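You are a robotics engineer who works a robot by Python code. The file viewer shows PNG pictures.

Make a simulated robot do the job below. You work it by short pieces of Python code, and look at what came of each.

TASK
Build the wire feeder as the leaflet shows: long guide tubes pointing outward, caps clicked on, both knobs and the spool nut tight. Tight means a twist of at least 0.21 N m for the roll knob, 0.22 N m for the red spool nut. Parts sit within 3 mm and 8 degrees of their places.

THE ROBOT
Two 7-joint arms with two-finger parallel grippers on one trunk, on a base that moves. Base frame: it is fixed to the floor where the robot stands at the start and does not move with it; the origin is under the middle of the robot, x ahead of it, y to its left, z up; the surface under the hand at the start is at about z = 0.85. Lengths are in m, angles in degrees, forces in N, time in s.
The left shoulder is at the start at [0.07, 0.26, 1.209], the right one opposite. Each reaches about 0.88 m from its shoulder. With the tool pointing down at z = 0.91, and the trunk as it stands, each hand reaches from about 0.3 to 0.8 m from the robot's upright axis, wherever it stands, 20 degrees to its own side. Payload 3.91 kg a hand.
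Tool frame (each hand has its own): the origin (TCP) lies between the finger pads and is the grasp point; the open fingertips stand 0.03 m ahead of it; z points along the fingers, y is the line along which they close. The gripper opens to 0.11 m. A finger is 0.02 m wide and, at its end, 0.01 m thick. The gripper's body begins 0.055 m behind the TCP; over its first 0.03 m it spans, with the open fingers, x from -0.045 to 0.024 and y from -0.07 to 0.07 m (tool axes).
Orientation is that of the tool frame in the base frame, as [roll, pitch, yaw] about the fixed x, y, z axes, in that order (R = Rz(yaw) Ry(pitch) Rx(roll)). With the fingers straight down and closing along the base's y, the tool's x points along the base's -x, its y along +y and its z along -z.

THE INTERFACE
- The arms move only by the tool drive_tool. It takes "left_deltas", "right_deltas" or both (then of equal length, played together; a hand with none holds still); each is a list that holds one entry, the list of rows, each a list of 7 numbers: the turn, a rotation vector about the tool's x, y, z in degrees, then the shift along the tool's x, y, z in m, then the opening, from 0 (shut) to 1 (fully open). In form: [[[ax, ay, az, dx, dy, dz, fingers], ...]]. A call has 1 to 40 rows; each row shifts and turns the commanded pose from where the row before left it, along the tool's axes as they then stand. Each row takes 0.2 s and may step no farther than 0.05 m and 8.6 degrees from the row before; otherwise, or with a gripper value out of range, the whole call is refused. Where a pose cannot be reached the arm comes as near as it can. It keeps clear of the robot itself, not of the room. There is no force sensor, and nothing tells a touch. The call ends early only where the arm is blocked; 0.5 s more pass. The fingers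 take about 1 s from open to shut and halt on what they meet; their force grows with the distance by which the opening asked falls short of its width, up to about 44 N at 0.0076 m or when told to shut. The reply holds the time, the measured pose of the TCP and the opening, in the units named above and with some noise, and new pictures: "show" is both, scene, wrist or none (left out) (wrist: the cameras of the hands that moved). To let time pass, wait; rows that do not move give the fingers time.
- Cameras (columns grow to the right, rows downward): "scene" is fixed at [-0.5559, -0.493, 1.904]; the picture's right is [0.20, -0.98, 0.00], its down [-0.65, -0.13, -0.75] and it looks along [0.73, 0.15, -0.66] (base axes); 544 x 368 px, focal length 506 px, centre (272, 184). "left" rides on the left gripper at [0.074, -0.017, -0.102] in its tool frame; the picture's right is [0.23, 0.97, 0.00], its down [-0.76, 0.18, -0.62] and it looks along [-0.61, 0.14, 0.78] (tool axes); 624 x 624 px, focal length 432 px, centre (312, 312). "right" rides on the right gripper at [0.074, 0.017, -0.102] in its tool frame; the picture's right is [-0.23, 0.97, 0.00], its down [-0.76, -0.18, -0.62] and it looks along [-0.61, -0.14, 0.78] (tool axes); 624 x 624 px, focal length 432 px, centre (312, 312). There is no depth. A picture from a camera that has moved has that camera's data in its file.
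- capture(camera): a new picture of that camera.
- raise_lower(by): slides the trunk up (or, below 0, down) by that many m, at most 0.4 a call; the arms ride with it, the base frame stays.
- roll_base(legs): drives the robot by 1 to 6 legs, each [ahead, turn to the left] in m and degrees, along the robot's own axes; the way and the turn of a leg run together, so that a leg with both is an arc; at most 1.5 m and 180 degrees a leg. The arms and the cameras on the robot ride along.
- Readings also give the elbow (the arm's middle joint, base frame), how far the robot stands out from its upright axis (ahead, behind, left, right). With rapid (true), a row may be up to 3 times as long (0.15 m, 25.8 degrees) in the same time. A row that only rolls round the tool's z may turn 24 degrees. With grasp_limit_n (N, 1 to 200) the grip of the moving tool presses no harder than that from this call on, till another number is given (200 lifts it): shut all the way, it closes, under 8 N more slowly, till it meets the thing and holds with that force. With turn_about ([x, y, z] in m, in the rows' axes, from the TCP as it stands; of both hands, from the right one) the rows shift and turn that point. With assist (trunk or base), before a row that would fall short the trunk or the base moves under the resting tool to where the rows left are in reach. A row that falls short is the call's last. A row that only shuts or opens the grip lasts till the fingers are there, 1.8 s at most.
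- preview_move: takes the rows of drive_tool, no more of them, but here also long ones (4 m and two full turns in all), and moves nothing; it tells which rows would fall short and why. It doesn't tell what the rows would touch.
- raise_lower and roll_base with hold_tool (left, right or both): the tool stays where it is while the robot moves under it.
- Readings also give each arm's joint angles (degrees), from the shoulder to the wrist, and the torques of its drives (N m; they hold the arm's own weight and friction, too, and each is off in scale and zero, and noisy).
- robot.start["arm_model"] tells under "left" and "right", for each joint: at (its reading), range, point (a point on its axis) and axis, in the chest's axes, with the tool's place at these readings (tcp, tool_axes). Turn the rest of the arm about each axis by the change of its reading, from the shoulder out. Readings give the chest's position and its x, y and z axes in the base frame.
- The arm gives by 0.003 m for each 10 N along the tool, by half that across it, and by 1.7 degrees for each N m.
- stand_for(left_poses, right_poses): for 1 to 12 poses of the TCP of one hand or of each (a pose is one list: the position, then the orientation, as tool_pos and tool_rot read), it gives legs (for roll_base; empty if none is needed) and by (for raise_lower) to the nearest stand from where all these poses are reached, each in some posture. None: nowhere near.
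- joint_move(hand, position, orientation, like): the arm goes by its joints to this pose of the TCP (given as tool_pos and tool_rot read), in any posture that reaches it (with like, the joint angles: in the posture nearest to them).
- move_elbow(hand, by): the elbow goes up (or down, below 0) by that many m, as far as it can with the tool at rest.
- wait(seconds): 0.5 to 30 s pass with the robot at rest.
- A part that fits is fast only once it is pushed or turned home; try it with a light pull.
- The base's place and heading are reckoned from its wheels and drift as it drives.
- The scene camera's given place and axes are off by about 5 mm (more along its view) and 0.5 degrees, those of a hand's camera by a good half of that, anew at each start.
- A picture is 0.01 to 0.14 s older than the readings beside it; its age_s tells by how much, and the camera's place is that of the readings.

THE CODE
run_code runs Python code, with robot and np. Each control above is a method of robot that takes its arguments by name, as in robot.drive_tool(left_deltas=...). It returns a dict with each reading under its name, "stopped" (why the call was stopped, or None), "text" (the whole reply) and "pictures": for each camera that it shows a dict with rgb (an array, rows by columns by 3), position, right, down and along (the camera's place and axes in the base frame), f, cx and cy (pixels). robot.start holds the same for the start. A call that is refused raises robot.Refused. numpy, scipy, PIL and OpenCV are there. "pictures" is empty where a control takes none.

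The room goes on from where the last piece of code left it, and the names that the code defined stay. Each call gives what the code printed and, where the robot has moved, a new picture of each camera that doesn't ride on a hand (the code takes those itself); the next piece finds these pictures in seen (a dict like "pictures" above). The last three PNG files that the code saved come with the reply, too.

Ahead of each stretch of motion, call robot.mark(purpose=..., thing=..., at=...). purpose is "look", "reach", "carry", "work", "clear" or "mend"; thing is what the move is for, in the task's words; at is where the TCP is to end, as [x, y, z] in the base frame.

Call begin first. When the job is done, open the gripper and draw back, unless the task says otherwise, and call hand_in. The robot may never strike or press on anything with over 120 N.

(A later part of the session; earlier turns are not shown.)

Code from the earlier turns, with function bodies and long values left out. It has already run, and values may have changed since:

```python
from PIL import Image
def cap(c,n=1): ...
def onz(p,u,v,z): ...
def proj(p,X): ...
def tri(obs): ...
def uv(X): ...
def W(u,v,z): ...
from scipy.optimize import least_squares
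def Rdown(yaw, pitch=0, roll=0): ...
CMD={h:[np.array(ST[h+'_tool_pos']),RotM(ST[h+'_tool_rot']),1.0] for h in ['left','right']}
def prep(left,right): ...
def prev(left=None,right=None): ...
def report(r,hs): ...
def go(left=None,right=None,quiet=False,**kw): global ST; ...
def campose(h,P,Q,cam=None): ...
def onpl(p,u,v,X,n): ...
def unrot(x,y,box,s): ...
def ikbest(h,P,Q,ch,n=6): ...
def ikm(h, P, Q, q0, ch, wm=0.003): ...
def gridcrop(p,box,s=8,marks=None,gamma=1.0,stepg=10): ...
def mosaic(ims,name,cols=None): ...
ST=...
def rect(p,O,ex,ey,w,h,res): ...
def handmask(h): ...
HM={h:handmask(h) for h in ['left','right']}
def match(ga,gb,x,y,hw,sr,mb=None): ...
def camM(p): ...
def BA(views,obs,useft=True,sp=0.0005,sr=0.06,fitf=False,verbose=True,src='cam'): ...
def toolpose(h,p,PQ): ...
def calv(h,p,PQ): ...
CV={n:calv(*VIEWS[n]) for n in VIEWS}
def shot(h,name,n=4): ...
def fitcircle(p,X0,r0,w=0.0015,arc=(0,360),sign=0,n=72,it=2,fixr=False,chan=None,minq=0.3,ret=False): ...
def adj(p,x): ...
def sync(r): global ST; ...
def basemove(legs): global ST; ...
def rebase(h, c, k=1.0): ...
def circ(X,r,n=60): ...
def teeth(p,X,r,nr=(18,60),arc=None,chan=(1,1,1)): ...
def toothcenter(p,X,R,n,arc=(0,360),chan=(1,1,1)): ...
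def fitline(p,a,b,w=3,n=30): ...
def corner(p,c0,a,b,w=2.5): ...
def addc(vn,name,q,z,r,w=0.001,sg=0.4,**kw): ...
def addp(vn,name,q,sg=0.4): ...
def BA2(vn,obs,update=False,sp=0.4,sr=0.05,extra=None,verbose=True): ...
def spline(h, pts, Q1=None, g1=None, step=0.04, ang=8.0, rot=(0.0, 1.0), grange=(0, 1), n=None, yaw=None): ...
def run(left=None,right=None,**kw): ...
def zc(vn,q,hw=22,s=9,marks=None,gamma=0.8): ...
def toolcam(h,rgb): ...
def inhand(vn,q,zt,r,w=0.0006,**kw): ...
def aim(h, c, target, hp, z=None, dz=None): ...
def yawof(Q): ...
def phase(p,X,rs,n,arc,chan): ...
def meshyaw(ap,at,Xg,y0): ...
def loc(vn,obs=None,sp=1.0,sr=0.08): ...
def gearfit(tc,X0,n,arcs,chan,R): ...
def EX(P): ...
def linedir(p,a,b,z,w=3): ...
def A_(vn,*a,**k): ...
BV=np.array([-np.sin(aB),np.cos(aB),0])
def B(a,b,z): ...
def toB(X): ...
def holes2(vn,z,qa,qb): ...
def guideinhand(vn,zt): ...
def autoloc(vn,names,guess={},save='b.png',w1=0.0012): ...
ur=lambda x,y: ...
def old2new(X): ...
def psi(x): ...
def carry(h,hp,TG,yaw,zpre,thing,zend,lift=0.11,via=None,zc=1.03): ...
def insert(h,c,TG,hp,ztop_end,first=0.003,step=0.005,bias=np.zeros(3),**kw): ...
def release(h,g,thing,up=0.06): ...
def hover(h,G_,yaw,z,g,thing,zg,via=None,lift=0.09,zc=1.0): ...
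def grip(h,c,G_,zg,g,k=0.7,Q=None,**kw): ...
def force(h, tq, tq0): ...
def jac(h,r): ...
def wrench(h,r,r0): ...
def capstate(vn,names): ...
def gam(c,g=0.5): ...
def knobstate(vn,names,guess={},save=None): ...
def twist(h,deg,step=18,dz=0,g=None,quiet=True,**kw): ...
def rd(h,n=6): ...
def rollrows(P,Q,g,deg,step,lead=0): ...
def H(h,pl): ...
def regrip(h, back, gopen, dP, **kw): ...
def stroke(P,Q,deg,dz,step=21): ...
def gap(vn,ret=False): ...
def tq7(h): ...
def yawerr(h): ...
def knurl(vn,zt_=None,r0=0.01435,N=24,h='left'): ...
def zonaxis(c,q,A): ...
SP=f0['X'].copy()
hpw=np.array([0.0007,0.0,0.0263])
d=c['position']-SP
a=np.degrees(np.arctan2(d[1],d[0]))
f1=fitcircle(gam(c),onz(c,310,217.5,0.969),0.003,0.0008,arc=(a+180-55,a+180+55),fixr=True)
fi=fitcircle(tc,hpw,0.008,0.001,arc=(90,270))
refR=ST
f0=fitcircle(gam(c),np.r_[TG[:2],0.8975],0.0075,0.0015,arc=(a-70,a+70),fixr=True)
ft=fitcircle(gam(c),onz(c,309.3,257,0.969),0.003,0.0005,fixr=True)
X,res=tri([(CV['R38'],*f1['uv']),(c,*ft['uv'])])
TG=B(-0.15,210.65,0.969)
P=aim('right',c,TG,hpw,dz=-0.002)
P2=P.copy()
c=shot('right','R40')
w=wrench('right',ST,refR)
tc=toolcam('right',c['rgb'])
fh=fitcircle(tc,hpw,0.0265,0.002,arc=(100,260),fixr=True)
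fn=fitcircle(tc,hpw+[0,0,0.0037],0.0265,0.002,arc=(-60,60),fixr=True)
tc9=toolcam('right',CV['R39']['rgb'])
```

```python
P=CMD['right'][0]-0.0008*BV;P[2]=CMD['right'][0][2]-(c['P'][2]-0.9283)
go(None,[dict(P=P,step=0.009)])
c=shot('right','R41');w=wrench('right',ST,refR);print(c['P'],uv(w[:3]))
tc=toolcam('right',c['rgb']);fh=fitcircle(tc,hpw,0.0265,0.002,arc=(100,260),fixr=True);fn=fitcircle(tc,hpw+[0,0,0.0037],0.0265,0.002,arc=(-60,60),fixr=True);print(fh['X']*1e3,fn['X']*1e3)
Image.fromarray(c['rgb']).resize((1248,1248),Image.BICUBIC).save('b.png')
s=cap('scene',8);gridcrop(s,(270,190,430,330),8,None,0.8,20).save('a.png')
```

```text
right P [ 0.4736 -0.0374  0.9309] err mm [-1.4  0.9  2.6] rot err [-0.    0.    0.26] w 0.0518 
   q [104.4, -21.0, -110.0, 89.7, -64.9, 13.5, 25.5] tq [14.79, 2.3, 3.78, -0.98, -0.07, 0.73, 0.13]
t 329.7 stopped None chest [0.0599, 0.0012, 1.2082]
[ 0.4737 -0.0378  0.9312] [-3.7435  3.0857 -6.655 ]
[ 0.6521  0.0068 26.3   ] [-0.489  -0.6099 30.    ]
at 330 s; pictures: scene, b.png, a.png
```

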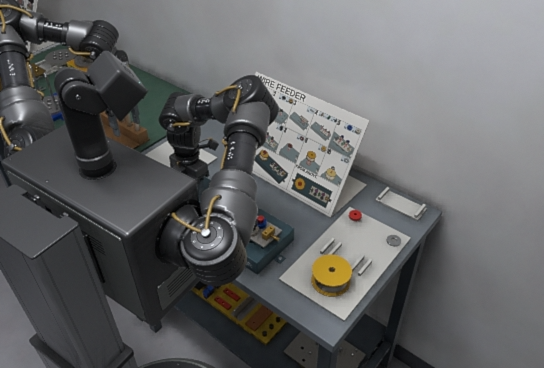

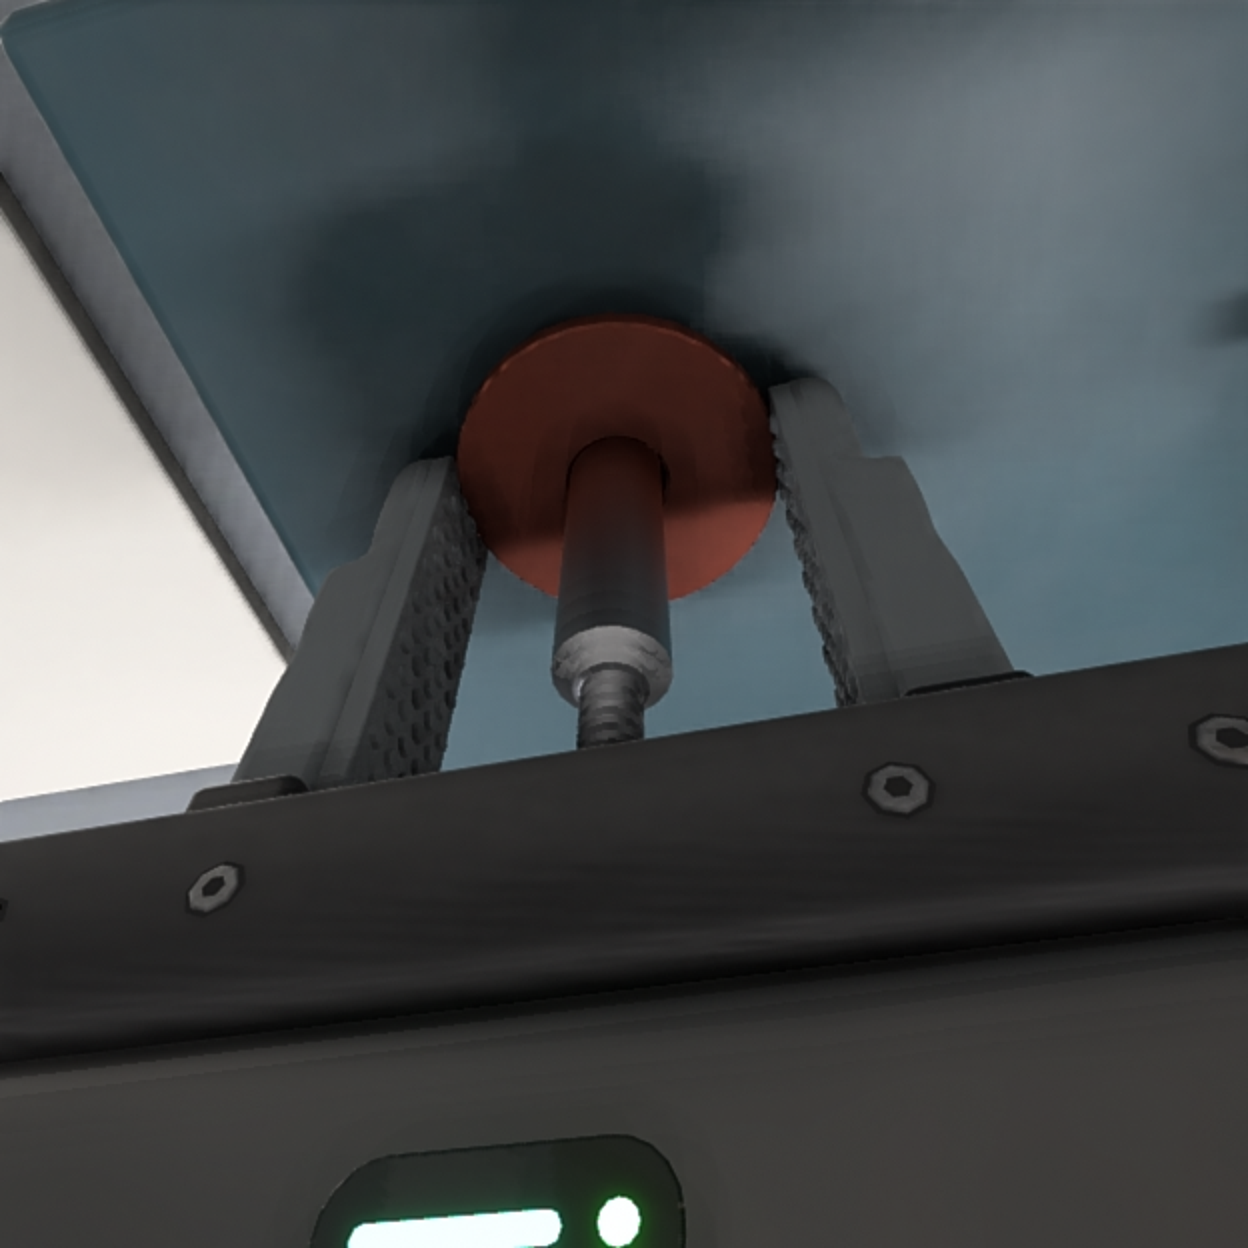

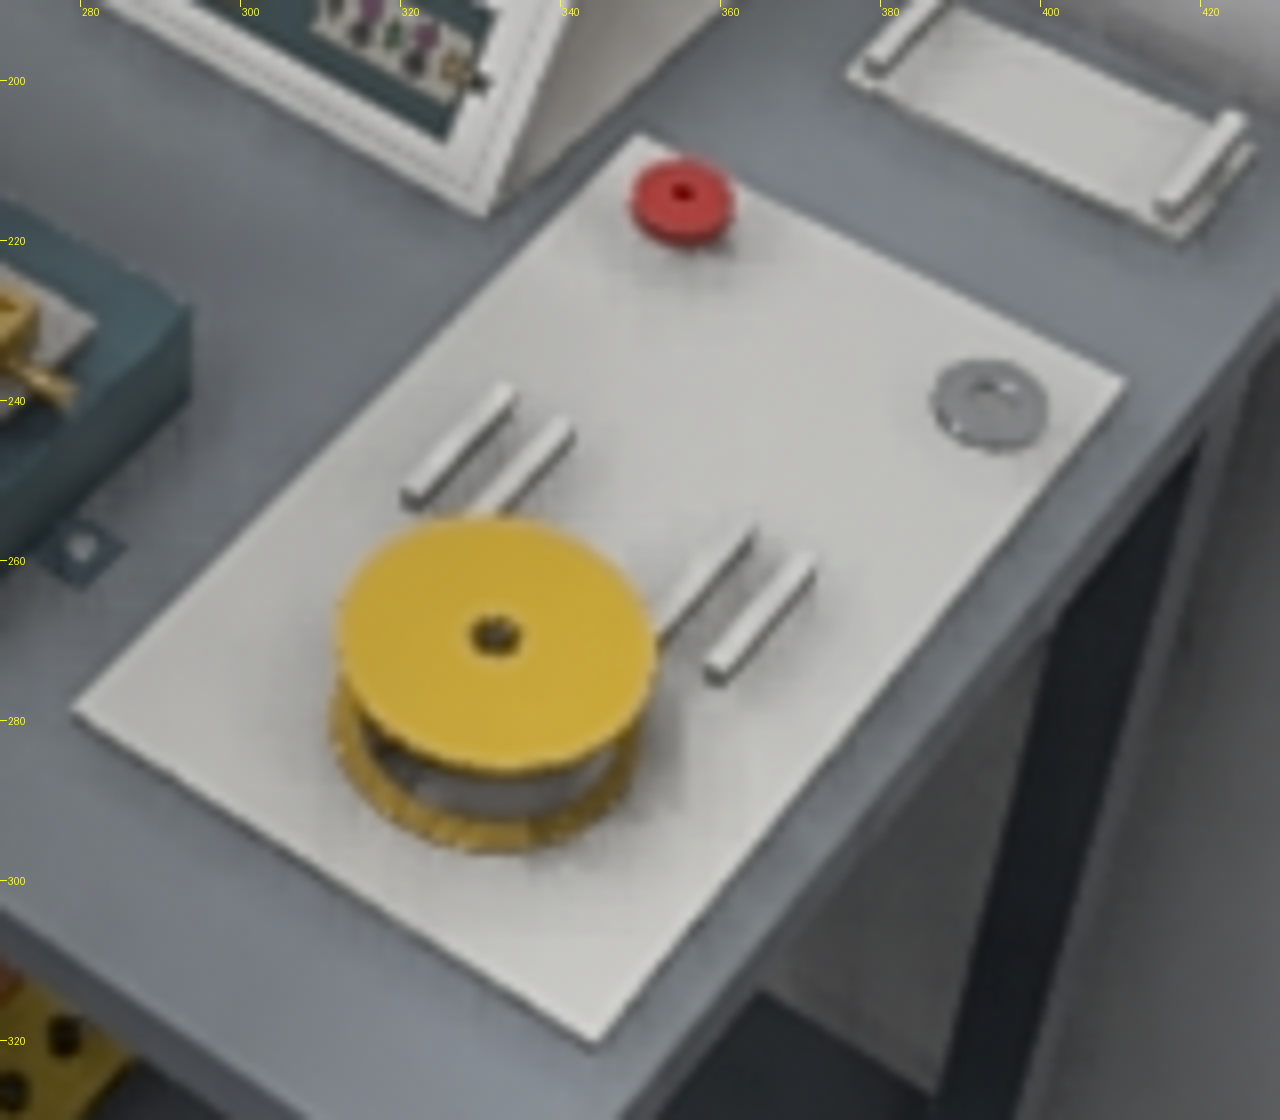

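```python
nut=W(0.6905,-0.2111,0.8747);greyW=W(0.686,-0.3403,0.860)
o1=np.array([355.3,214.2])-proj(s,nut);o2=np.array([393.8,240.3])-proj(s,greyW);print(o1,o2)
s2=dict(s);s2['cx']=s['cx']+(o1[0]+o2[0])/2;s2['cy']=s['cy']+(o1[1]+o2[1])/2
X0=onz(s2,331.9,269.3,0.90);ftp=fitcircle(s2,X0,0.047,0.004,chan=[1,0.5,-1.5]);print(uv(ftp['X']),ftp['r']*2e3)
d=s2['position']-X0;a=np.degrees(np.arctan2(d[1],d[0]))
fbt=fitcircle(s2,np.r_[X0[:2],0.856],ftp['r'],0.005,arc=(a-70,a+70),fixr=True,chan=[1,1,1]);print(uv(fbt['X']))
print(uv(zonaxis(s2,ftp['uv'],fbt['X'])))
gridcrop(s,(300,245,365,305),12,[ftp['E'],fbt['E']],0.8,10).save('a.png')
ims=[];spool=ftp['X']
for k,cc in CV.items():
    if int(k[1:])<3:continue
    q=proj(cc,spool-[0,0,0.02]);d=np.linalg.norm(cc['position']-spool)
    if 0<q[0]<640 and 0<q[1]<420 and (spool-cc['position'])@cc['along']>0 and d<0.4 and HM[cc['h']][min(623,int(q[1])),min(623,int(q[0]))]>0:
        hw=int(432*0.08/((spool-cc['position'])@cc['along']));print(k,q.round(),round(d,3))
        ims.append(zc(k,q,hw,470/(2*hw),[proj(cc,spool)]))
if ims: mosaic(ims[:12],'b.png',4)
```

```text
[4.6284 2.6798] [5.282  3.4325]
[ 0.4608 -0.285   0.9   ] 100.24651720150862
[ 0.4603 -0.2851  0.856 ]
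[ 0.4604 -0.2852  0.9006]
L32 [595. 365.] 0.333
L33 [625. 402.] 0.314
L34 [628. 402.] 0.314
at 330 s; pictures: a.png, b.png
```

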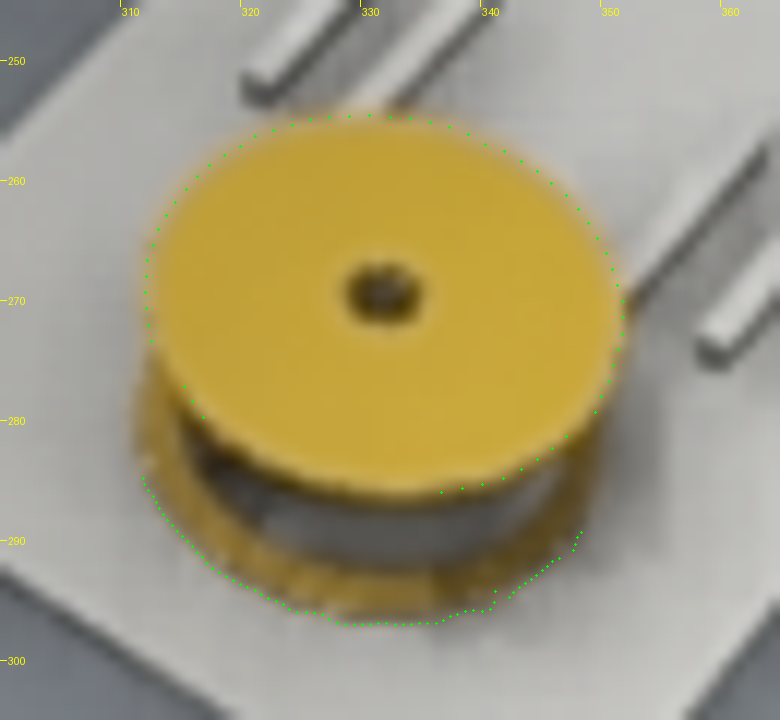

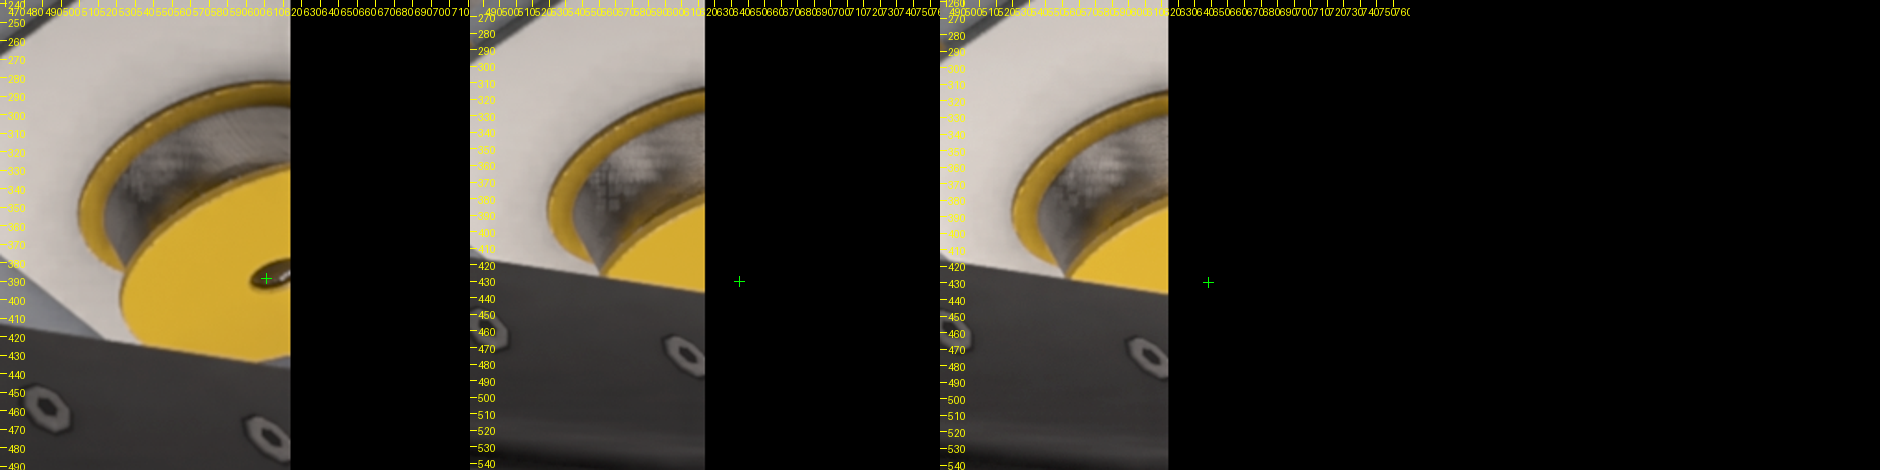

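```python
spool=W(0.461,-0.2875,0.902)
robot.mark(purpose='clear',thing='the red washer',at=(CMD['right'][0]+[0,0,0.09]).tolist())
go(None,[dict(P=CMD['right'][0]+[0,0,0.002],g=0.58,n=2)],quiet=True)
P=CMD['right'][0]
go(None,spline('right',[P+[0,0,0.08]],None,step=0.035),quiet=True)
c=shot('right','R42');print(c['P']);Image.fromarray(c['rgb']).resize((1248,1248),Image.BICUBIC).save('a.png')
P=CMD['right'][0];robot.mark(purpose='reach',thing='the yellow spool',at=[spool[0],spool[1],0.89])
pth=spline('right',[W(0.44,0.12,1.025),W(0.455,-0.15,1.02),[spool[0],spool[1],1.01],[spool[0],spool[1],0.948]],Rdown(psi(180)),g1=1.0,grange=(0.2,0.7))
run(None,pth)
c=shot('right','R43');print(c['P'],proj(c,spool));Image.fromarray(c['rgb']).resize((1248,1248),Image.BICUBIC).save('b.png')
```

```text
[ 0.4729 -0.0364  1.0098]
15 rows: every row is in reach
right P [ 0.2727 -0.4698  0.948 ] err mm [0.6 0.5 0. ] rot err [ 0.09 -0.05  0.46] w 0.1101 
   q [114.2, 55.5, -124.2, 135.5, -70.7, -0.2, -9.9] tq [14.39, -4.21, 4.24, -0.75, -0.13, 0.45, 0.14]
t 335.3 stopped None chest [0.0601, -0.0, 1.2102]
[ 0.2726 -0.4692  0.9471] [313.617  216.3432]
at 335 s; pictures: scene, a.png, b.png
```

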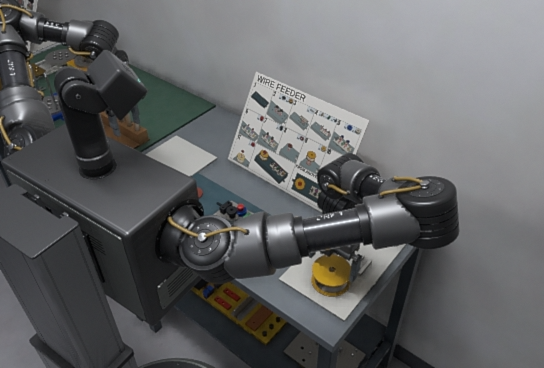

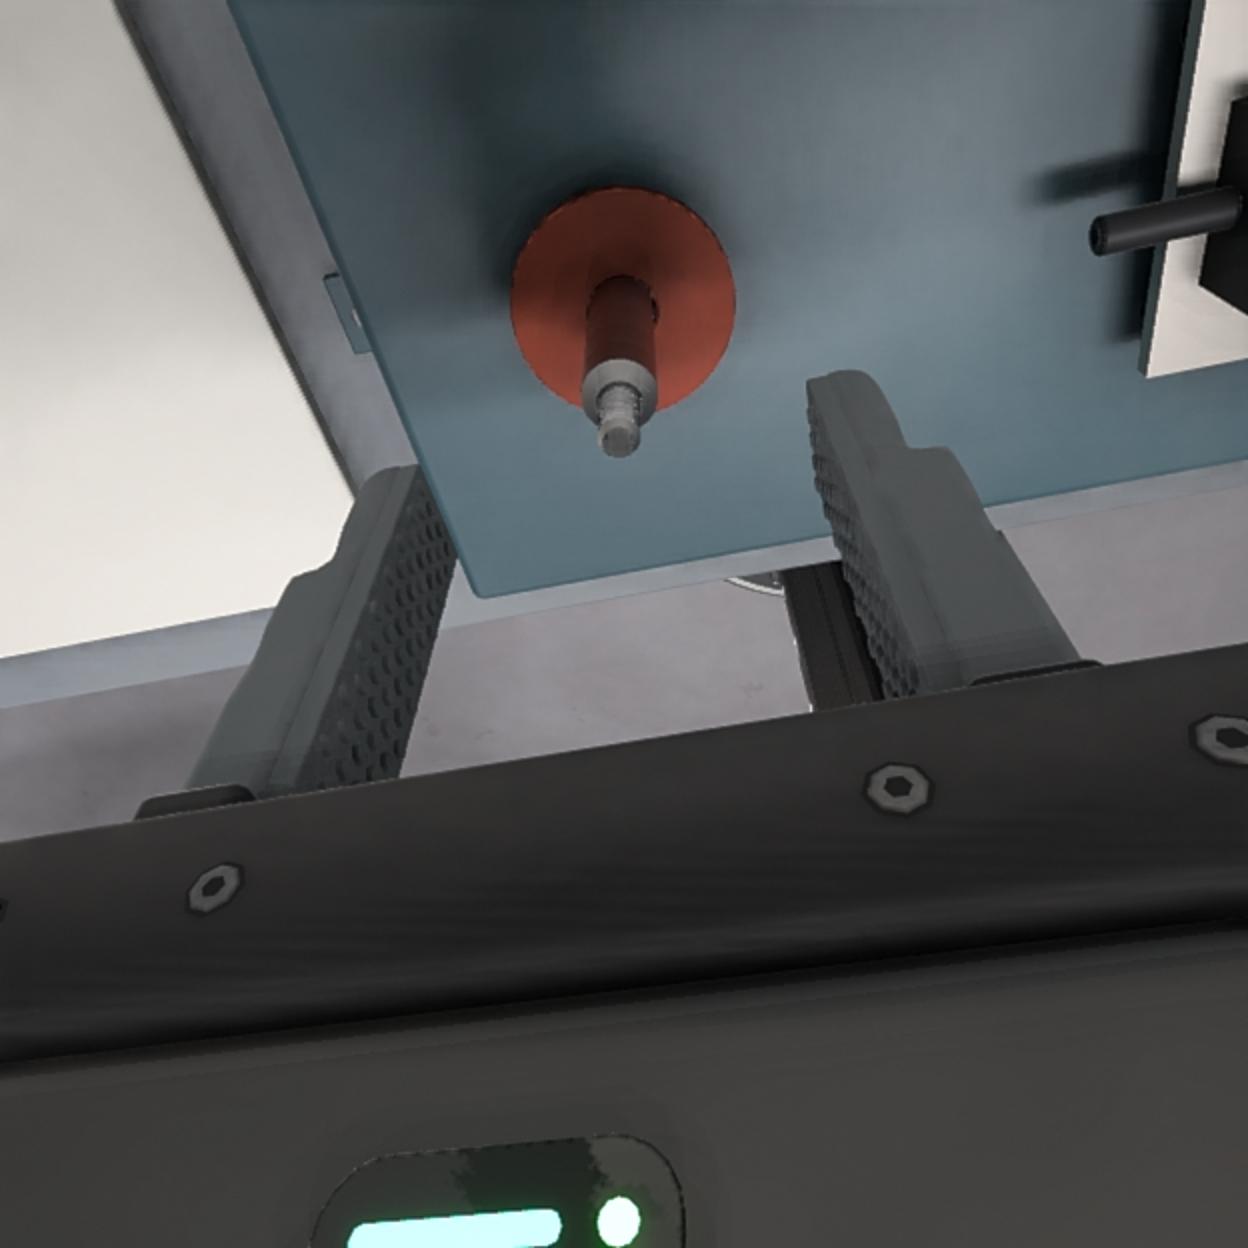

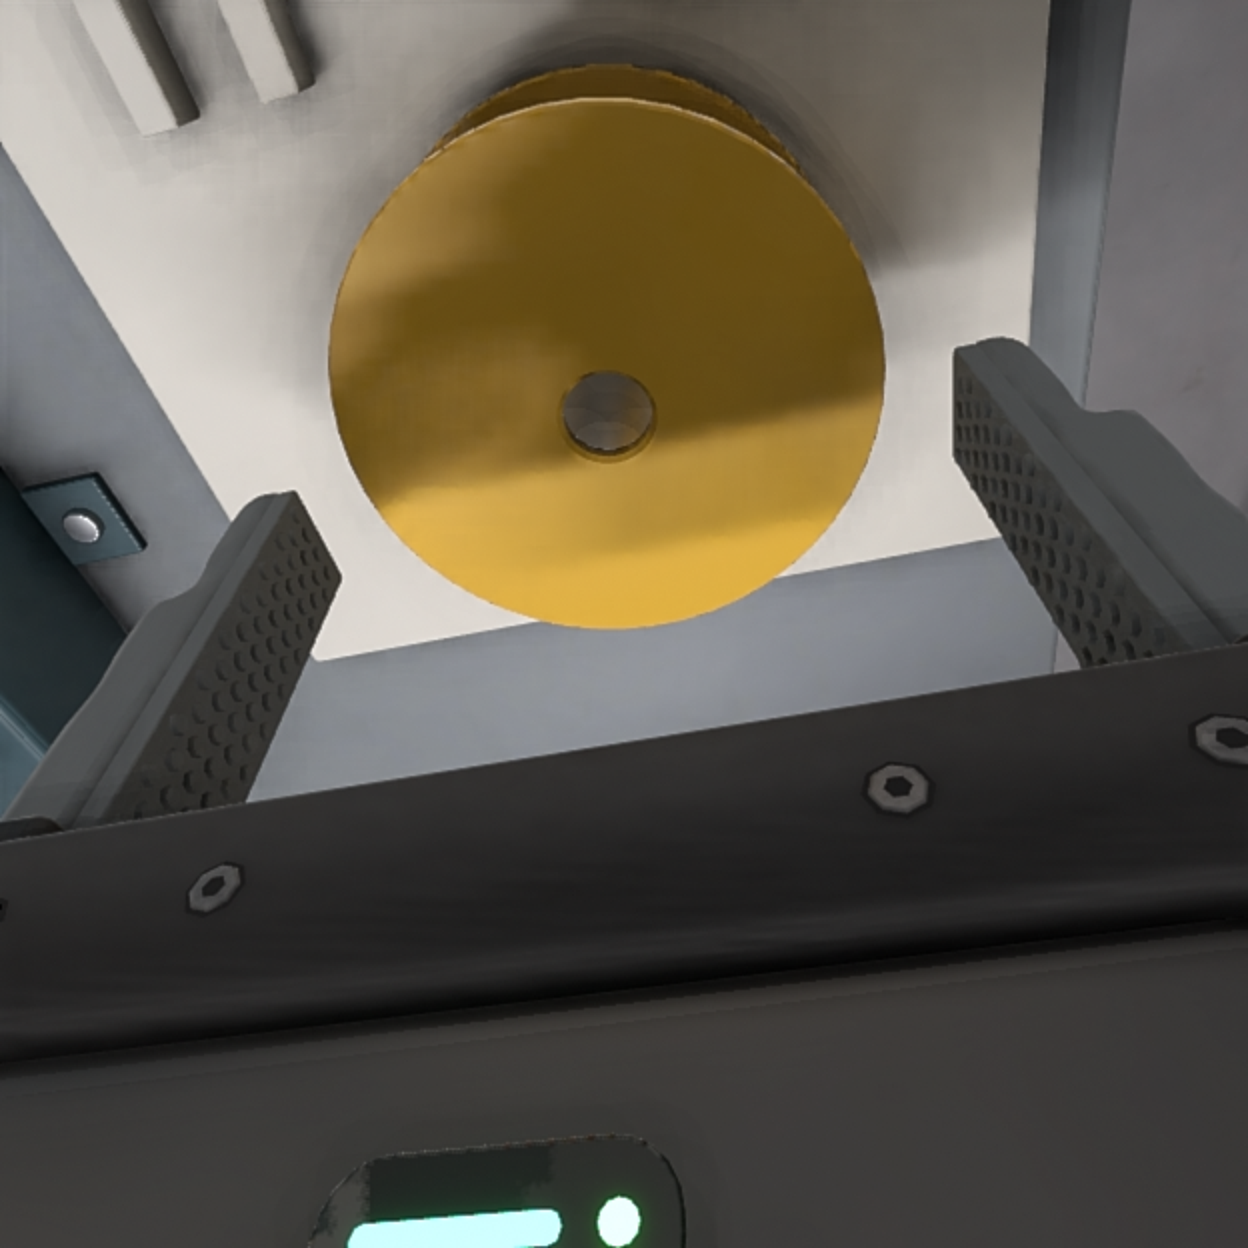

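```python
c=CV['R43']
for z in [0.898,0.902,0.906]:
    X0=onz(c,304,208,z);ftp=fitcircle(c,X0,0.0485*(1.049-z)/0.147,0.003,arc=(psi(180)-180+55,psi(180)-180+305));fi=fitcircle(c,ftp['X'],0.008,0.001)
    a=psi(180)-180
    q=fitcircle(c,np.r_[ftp['X'][:2],0.8585],ftp['r'],0.004,arc=(a-35,a+25),fixr=True,it=3)
    print(z,uv(ftp['X']),round(ftp['r']*2e3,2),round(ftp['mad'],2),'hole',uv(fi['X']),round(fi['r']*2e3,2),'bottom',uv(q['X']))
    if z==0.902: gridcrop(c,(150,20,460,330),5,[ftp['E'],fi['E'],q['E']],0.7,20).save('a.png');keep=ftp
```

```text
0.898 [ 0.463  -0.2842  0.898 ] 101.43 0.06 hole [ 0.4632 -0.2842  0.898 ] 16.62 bottom [ 0.4634 -0.2844  0.8585]
0.902 [ 0.4649 -0.2846  0.902 ] 98.71 0.06 hole [ 0.4653 -0.2847  0.902 ] 16.55 bottom [ 0.4648 -0.2847  0.8585]
0.906 [ 0.4667 -0.2851  0.906 ] 96.0 0.06 hole [ 0.4668 -0.2852  0.906 ] 15.72 bottom [ 0.4662 -0.285   0.8585]
at 335 s; pictures: a.png
```

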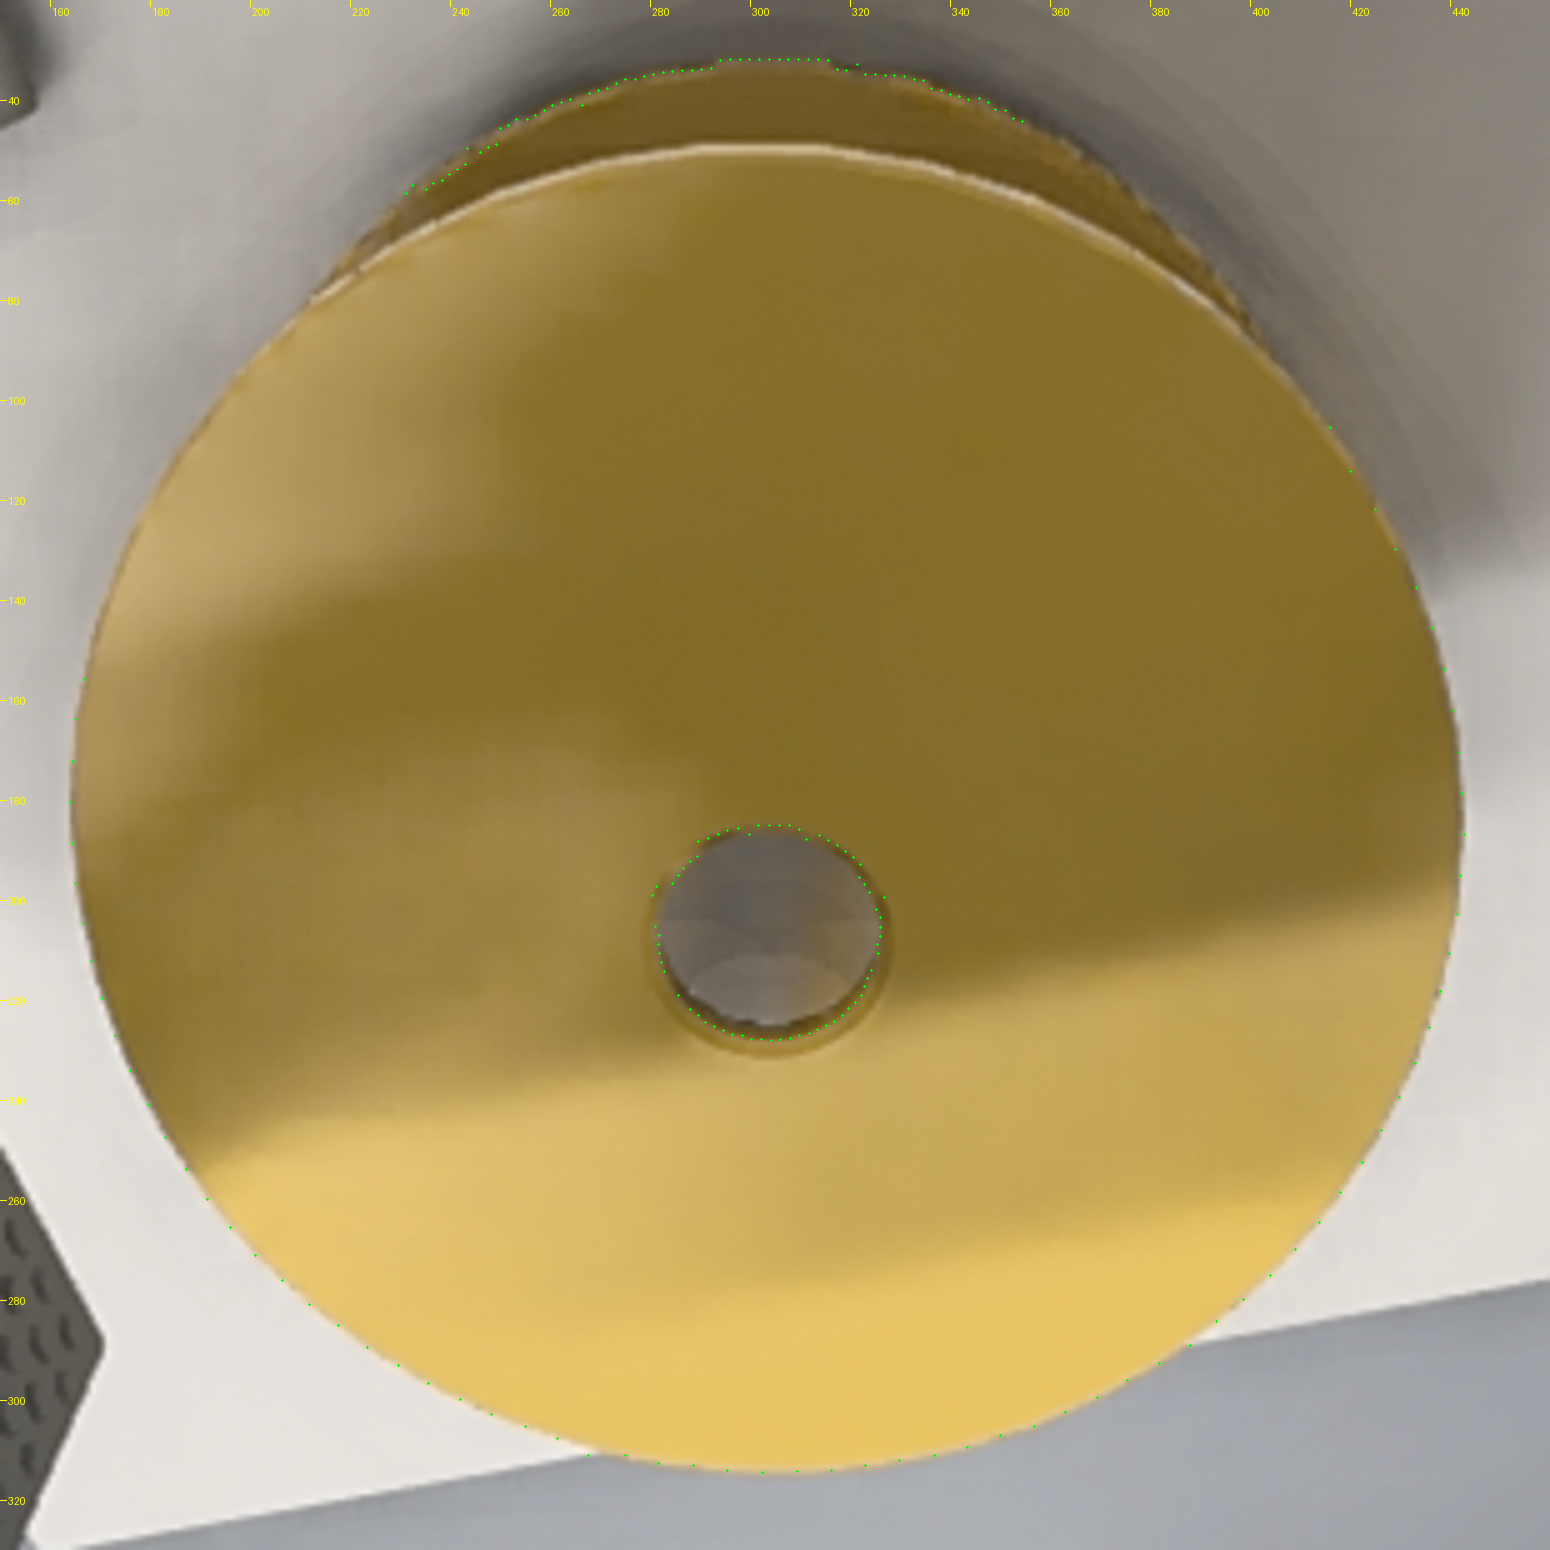

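```python
G=onz(c,*keep['uv'],0.901);r0=ST
rebase('right',c,0.7)
pth=spline('right',[[G[0],G[1],0.94],[G[0],G[1],0.92],[G[0],G[1],0.8893]],None,step=0.012)
go(None,pth);w=wrench('right',ST,r0);print(uv(w[:3]))
c=shot('right','R44');print(c['P'],G)
Image.fromarray(c['rgb']).resize((1248,1248),Image.BICUBIC).save('b.png')
```

```text
right P [ 0.2769 -0.4704  0.8892] err mm [ 0.4 -1.2 -0.1] rot err [ 0.09 -0.05  0.46] w 0.1101 
   q [104.2, 54.1, -125.2, 130.5, -66.4, -8.5, -13.8] tq [14.21, -2.28, 4.45, 0.37, -0.01, 0.4, 0.22]
t 337.0 stopped None chest [0.0604, 0.0003, 1.2101]
[-4.5223 -2.7546  2.5042]
[ 0.2768 -0.4701  0.8892] [ 0.2765 -0.4692  0.901 ]
at 337 s; pictures: scene, b.png
```

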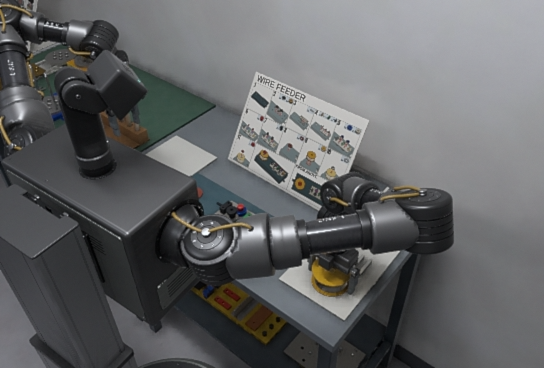

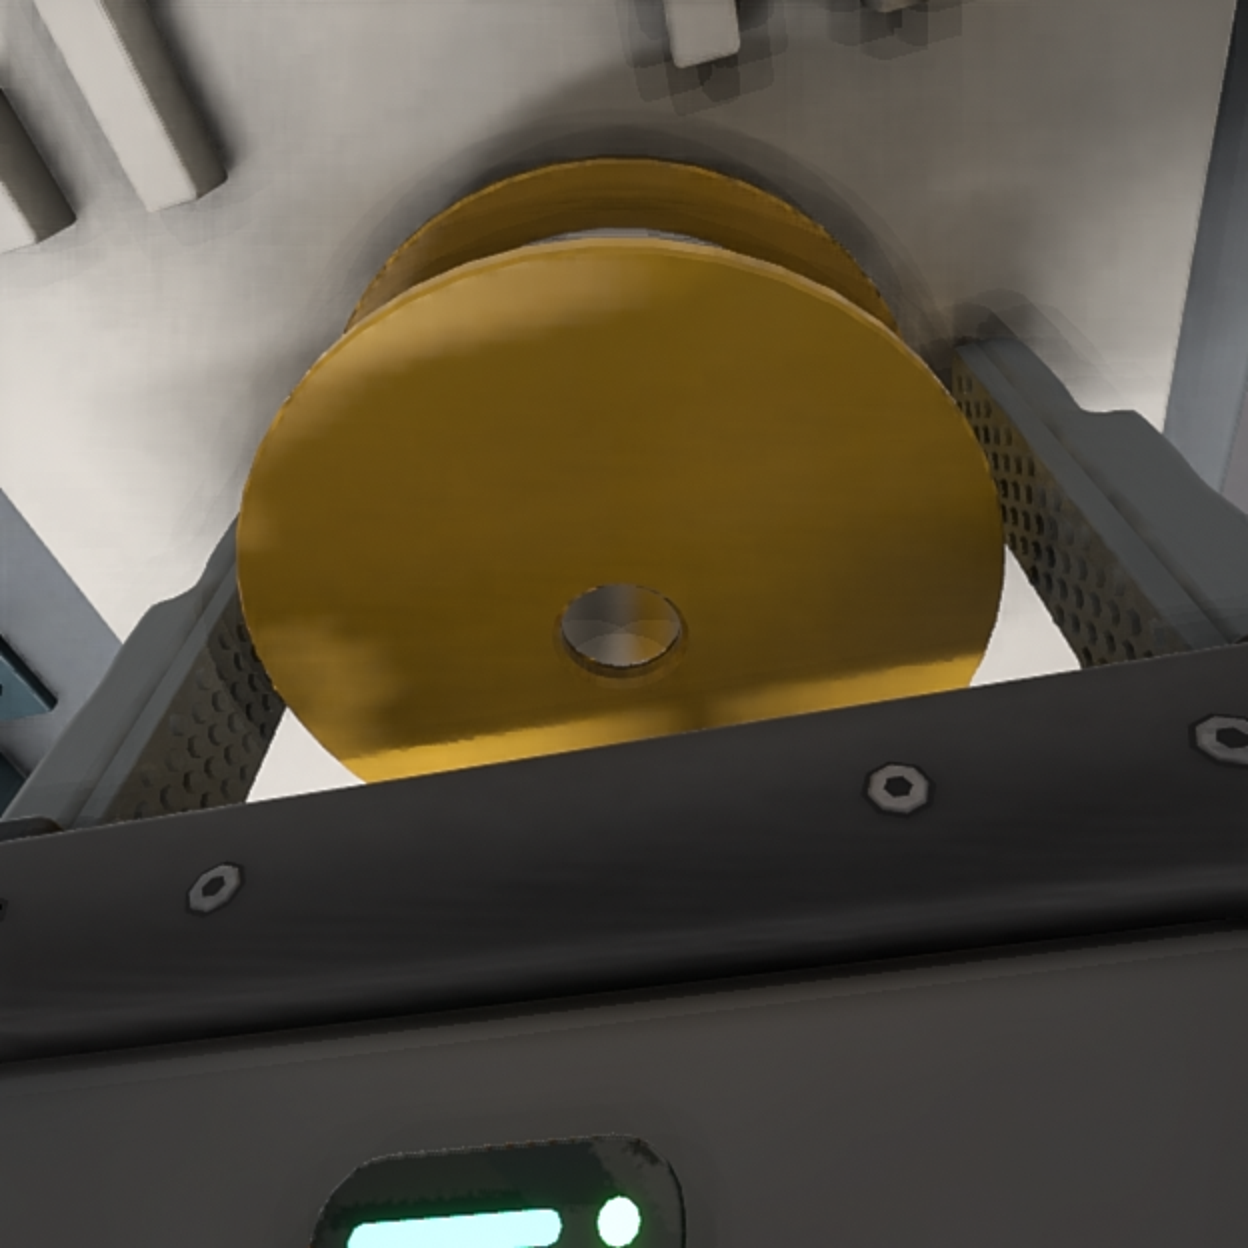

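```python
P=CMD['right'][0]
go(None,[dict(P=P-[0,0,0.0008],g=0.96,n=1),dict(g=0.0,n=1)],grasp_limit_n=200)
c=shot('right','R45');print(c['P'])
tc=toolcam('right',c['rgb'])
for z in [-0.010,-0.012,-0.014]:
    X0=onz(tc,310,317,z);rr=0.0497*(0.1+z)/0.088
    ft_=fitcircle(tc,X0,rr,0.002,arc=(-100,100));fi=fitcircle(tc,X0,0.0082,0.001)
    fb_=fitcircle(tc,[ft_['X'][0],ft_['X'][1],0.031],ft_['r'],0.003,arc=(-55,65),fixr=True)
    print(z,(ft_['X']*1e3).round(2),round(ft_['r']*2e3,2),round(ft_['mad'],2),'hole',(fi['X']*1e3).round(2),round(fi['r']*2e3,2),'bot',(fb_['X']*1e3).round(2))
gridcrop(c,(80,50,560,420),3.5,[ft_['E'],fi['E'],fb_['E']],0.7,20).save('a.png')
```

```text
right P [ 0.2768 -0.4693  0.8879] err mm [ 0.3 -0.1 -0.6] rot err [ 0.   -0.    0.26] w 0.0998 
   q [104.0, 54.0, -125.2, 130.5, -66.4, -8.7, -13.5] tq [14.78, -3.74, 3.83, 0.68, -0.2, 0.76, 0.2]
t 338.4 stopped None chest [0.0606, 0.0003, 1.2101]
[ 0.2766 -0.4699  0.8883]
-0.01 [ -2.96  -0.57 -10.  ] 100.74 0.09 hole [ -1.65  -0.13 -10.  ] 15.83 bot [-3.26 -0.42 31.  ]
-0.012 [ -1.38  -0.19 -12.  ] 98.56 0.1 hole [ -0.81   0.13 -12.  ] 14.27 bot [-2.1 -0.3 31. ]
-0.014 [  0.2    0.18 -14.  ] 96.38 0.1 hole [  0.79   0.52 -14.  ] 14.0 bot [-0.96 -0.34 31.  ]
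at 338 s; pictures: scene, a.png
```

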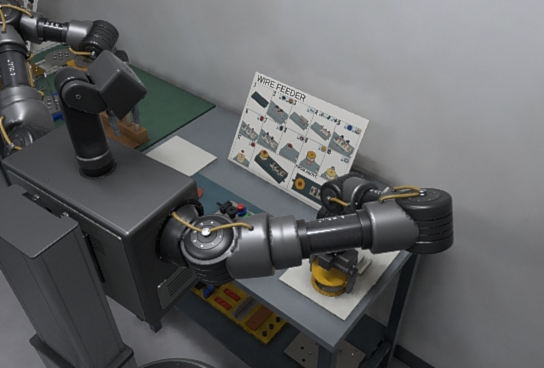

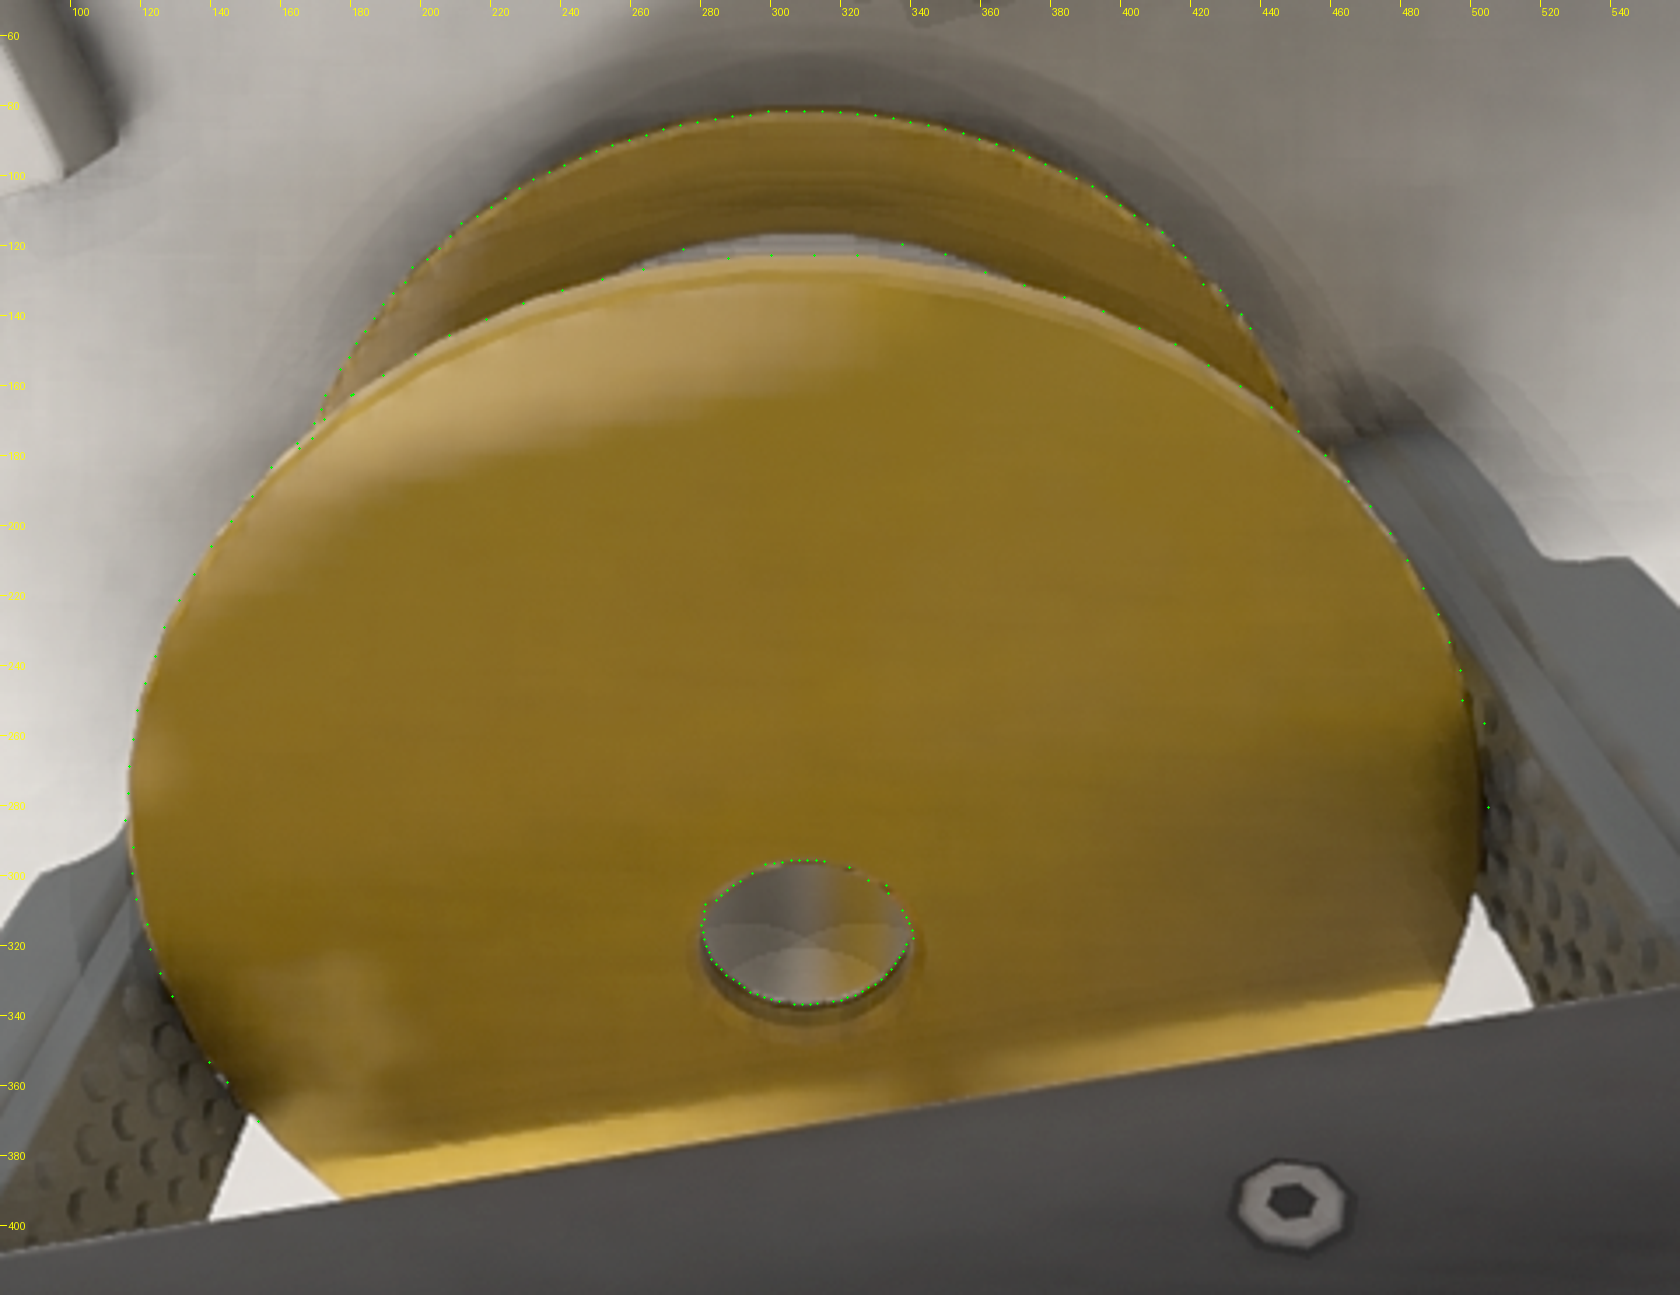

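```python
def edgepts(tc,X0,r,w,arc,n=60):
    f=fitcircle(tc,X0,r,w,arc=arc,n=n);return f['E']
data={}
for vn in ['R43','R44','R45']:
    c=CV[vn];tc=toolcam('right',c['rgb']);Xt=c['Q'].T@(np.r_[G[:2],0.901]-c['P']);zb=c['P'][2]-0.859
    if vn=='R45': Xt[1]=0
    arcs=[(95,265)] if vn=='R43' else [(100,118),(-100,-78),(-128,-112)]
    E=[]
    for ar in arcs:
        f=fitcircle(tc,Xt+[-0.001,0,0],0.0495,0.0025,arc=ar,n=40 if vn=='R43' else 14,it=1,fixr=True);E.append(f['E'])
    En=fitcircle(tc,Xt+[-0.002,0,0.002],0.0502,0.0012,arc=(-45,55),n=30,fixr=True)['E']
    Eb=fitcircle(tc,[Xt[0]-0.002,Xt[1],zb],0.0502,0.0025,arc=(-35,50) if vn=='R43' else (-50,60),n=30,fixr=True)['E']
    data[vn]=(tc,np.concatenate(E),En,Eb)
mosaic([gridcrop(CV[vn],(100,20,520,400),1.5,list(data[vn][1:]),0.7,50) for vn in data],'a.png')
def res(x):
    R,zt_,t,zb=x[:4];out=[]
    for i,vn in enumerate(data):
        tc,E,En,Eb=data[vn];cx,cy=x[4+2*i:6+2*i];Pz=CV[vn]['P'][2]*1e3+x[10+i]
        for pts,z in ((E,zt_),(En,zt_-t),(Eb,zb)):
            X=np.array([onz(tc,*q,(Pz-z)*1e-3) for q in pts])*1e3;out+=list((np.hypot(X[:,0]-cx,X[:,1]-cy)-R)/0.15)
    return np.r_[out,x[10:13]/0.6,(t-2)/1,(zb-859.5)/1.5]
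so=least_squares(res,[50,901,2,859,3,-3,0,0,0,0,0,0,0],loss='cauchy');print(so.x.round(2),np.median(np.abs(so.fun)))
so2=least_squares(lambda x:np.r_[res(x),(x[0]-50.15)/0.02],so.x,loss='cauchy');print(so2.x.round(2),np.median(np.abs(so2.fun)))
```

```text
[  0.07 989.14   0.01 989.08  69.52  16.8   69.51  16.81  69.51  16.81 -58.27  -0.47   0.5 ] 0.0028144284084865674
[  0.09 989.11   0.01 989.03  69.49  16.8   69.48  16.8   69.48  16.8  -58.25  -0.47   0.5 ] 0.0031843384448432266
at 338 s; pictures: a.png
```

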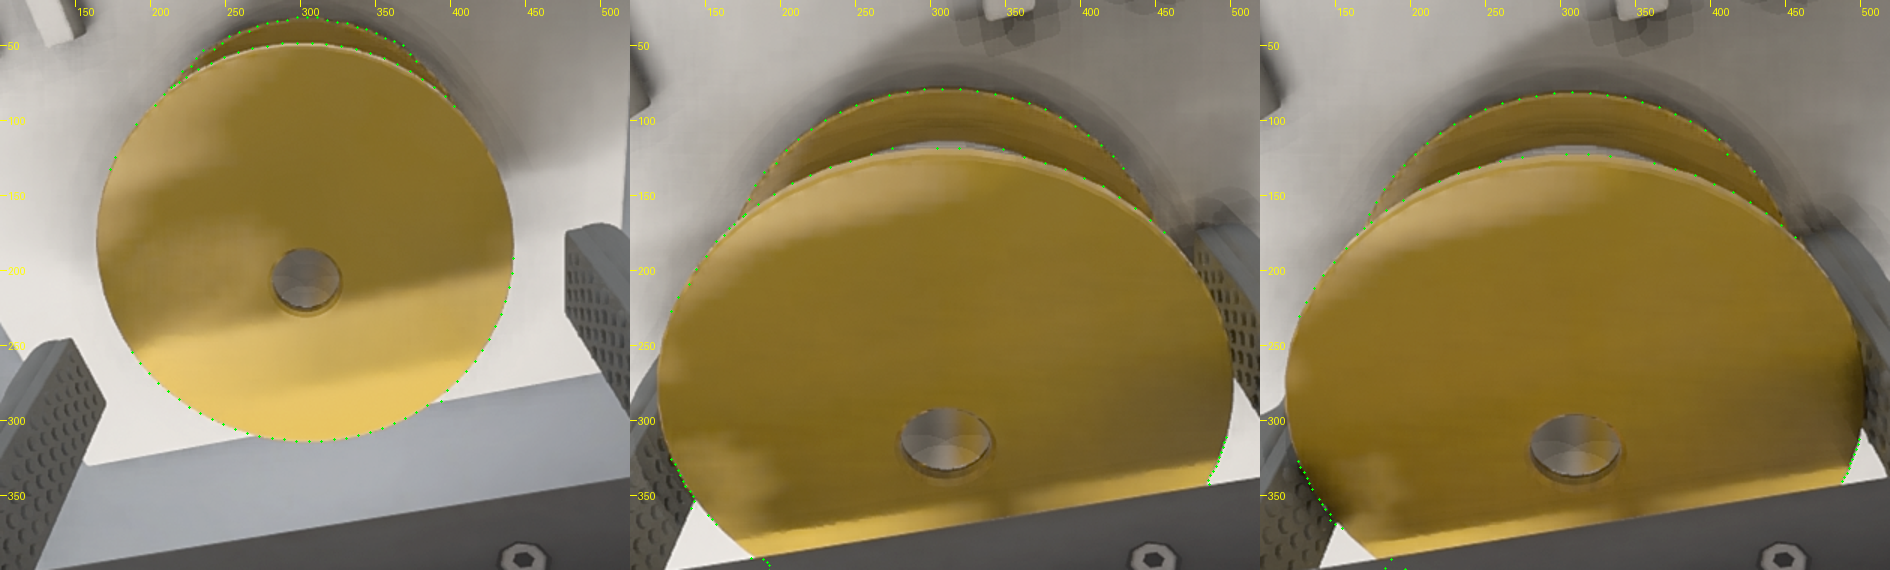

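```python
def res(x,Rp=None):
    R,zt_,t,zb=x[:4];out=[]
    for i,vn in enumerate(data):
        tc,E,En,Eb=data[vn];cx,cy=x[4+2*i:6+2*i];Pz=CV[vn]['P'][2]*1e3+x[10+i]
        for pts,z in ((E,zt_),(En,zt_-t),(Eb,zb)):
            X=np.array([onz(tc,*q,(Pz-z)*1e-3) for q in pts])*1e3;e=(np.hypot(X[:,0]-cx,X[:,1]-cy)-R)/0.15*100/(100+Pz-z)
            out+=list(np.sign(e)*np.sqrt(np.log1p(e**2)))
    return np.r_[out,x[10:13]/0.6,(t-2)/1,(zb-859.5)/1.5,[] if Rp is None else (R-Rp)/0.02]
for Rp in [None,50.15]:
    so=least_squares(res,[50,900,2,859,2,-3,-2,0,-2,0,0,0,0],args=(Rp,));print(so.x.round(2),np.median(np.abs(so.fun)),so.cost)
```

```text
[ 49.93 900.03   2.19 858.61   3.15  -1.54  -2.22  -0.2   -2.6   -0.35  -0.33   0.4    0.07] 0.35526954580167336 103.63832377311134
[ 50.15 899.58   2.17 858.04   2.87  -1.62  -2.53  -0.27  -2.91  -0.42  -0.13   0.35   0.02] 0.34281004170411744 103.7778337061481
at 338 s; pictures: none, as the robot has not moved
```

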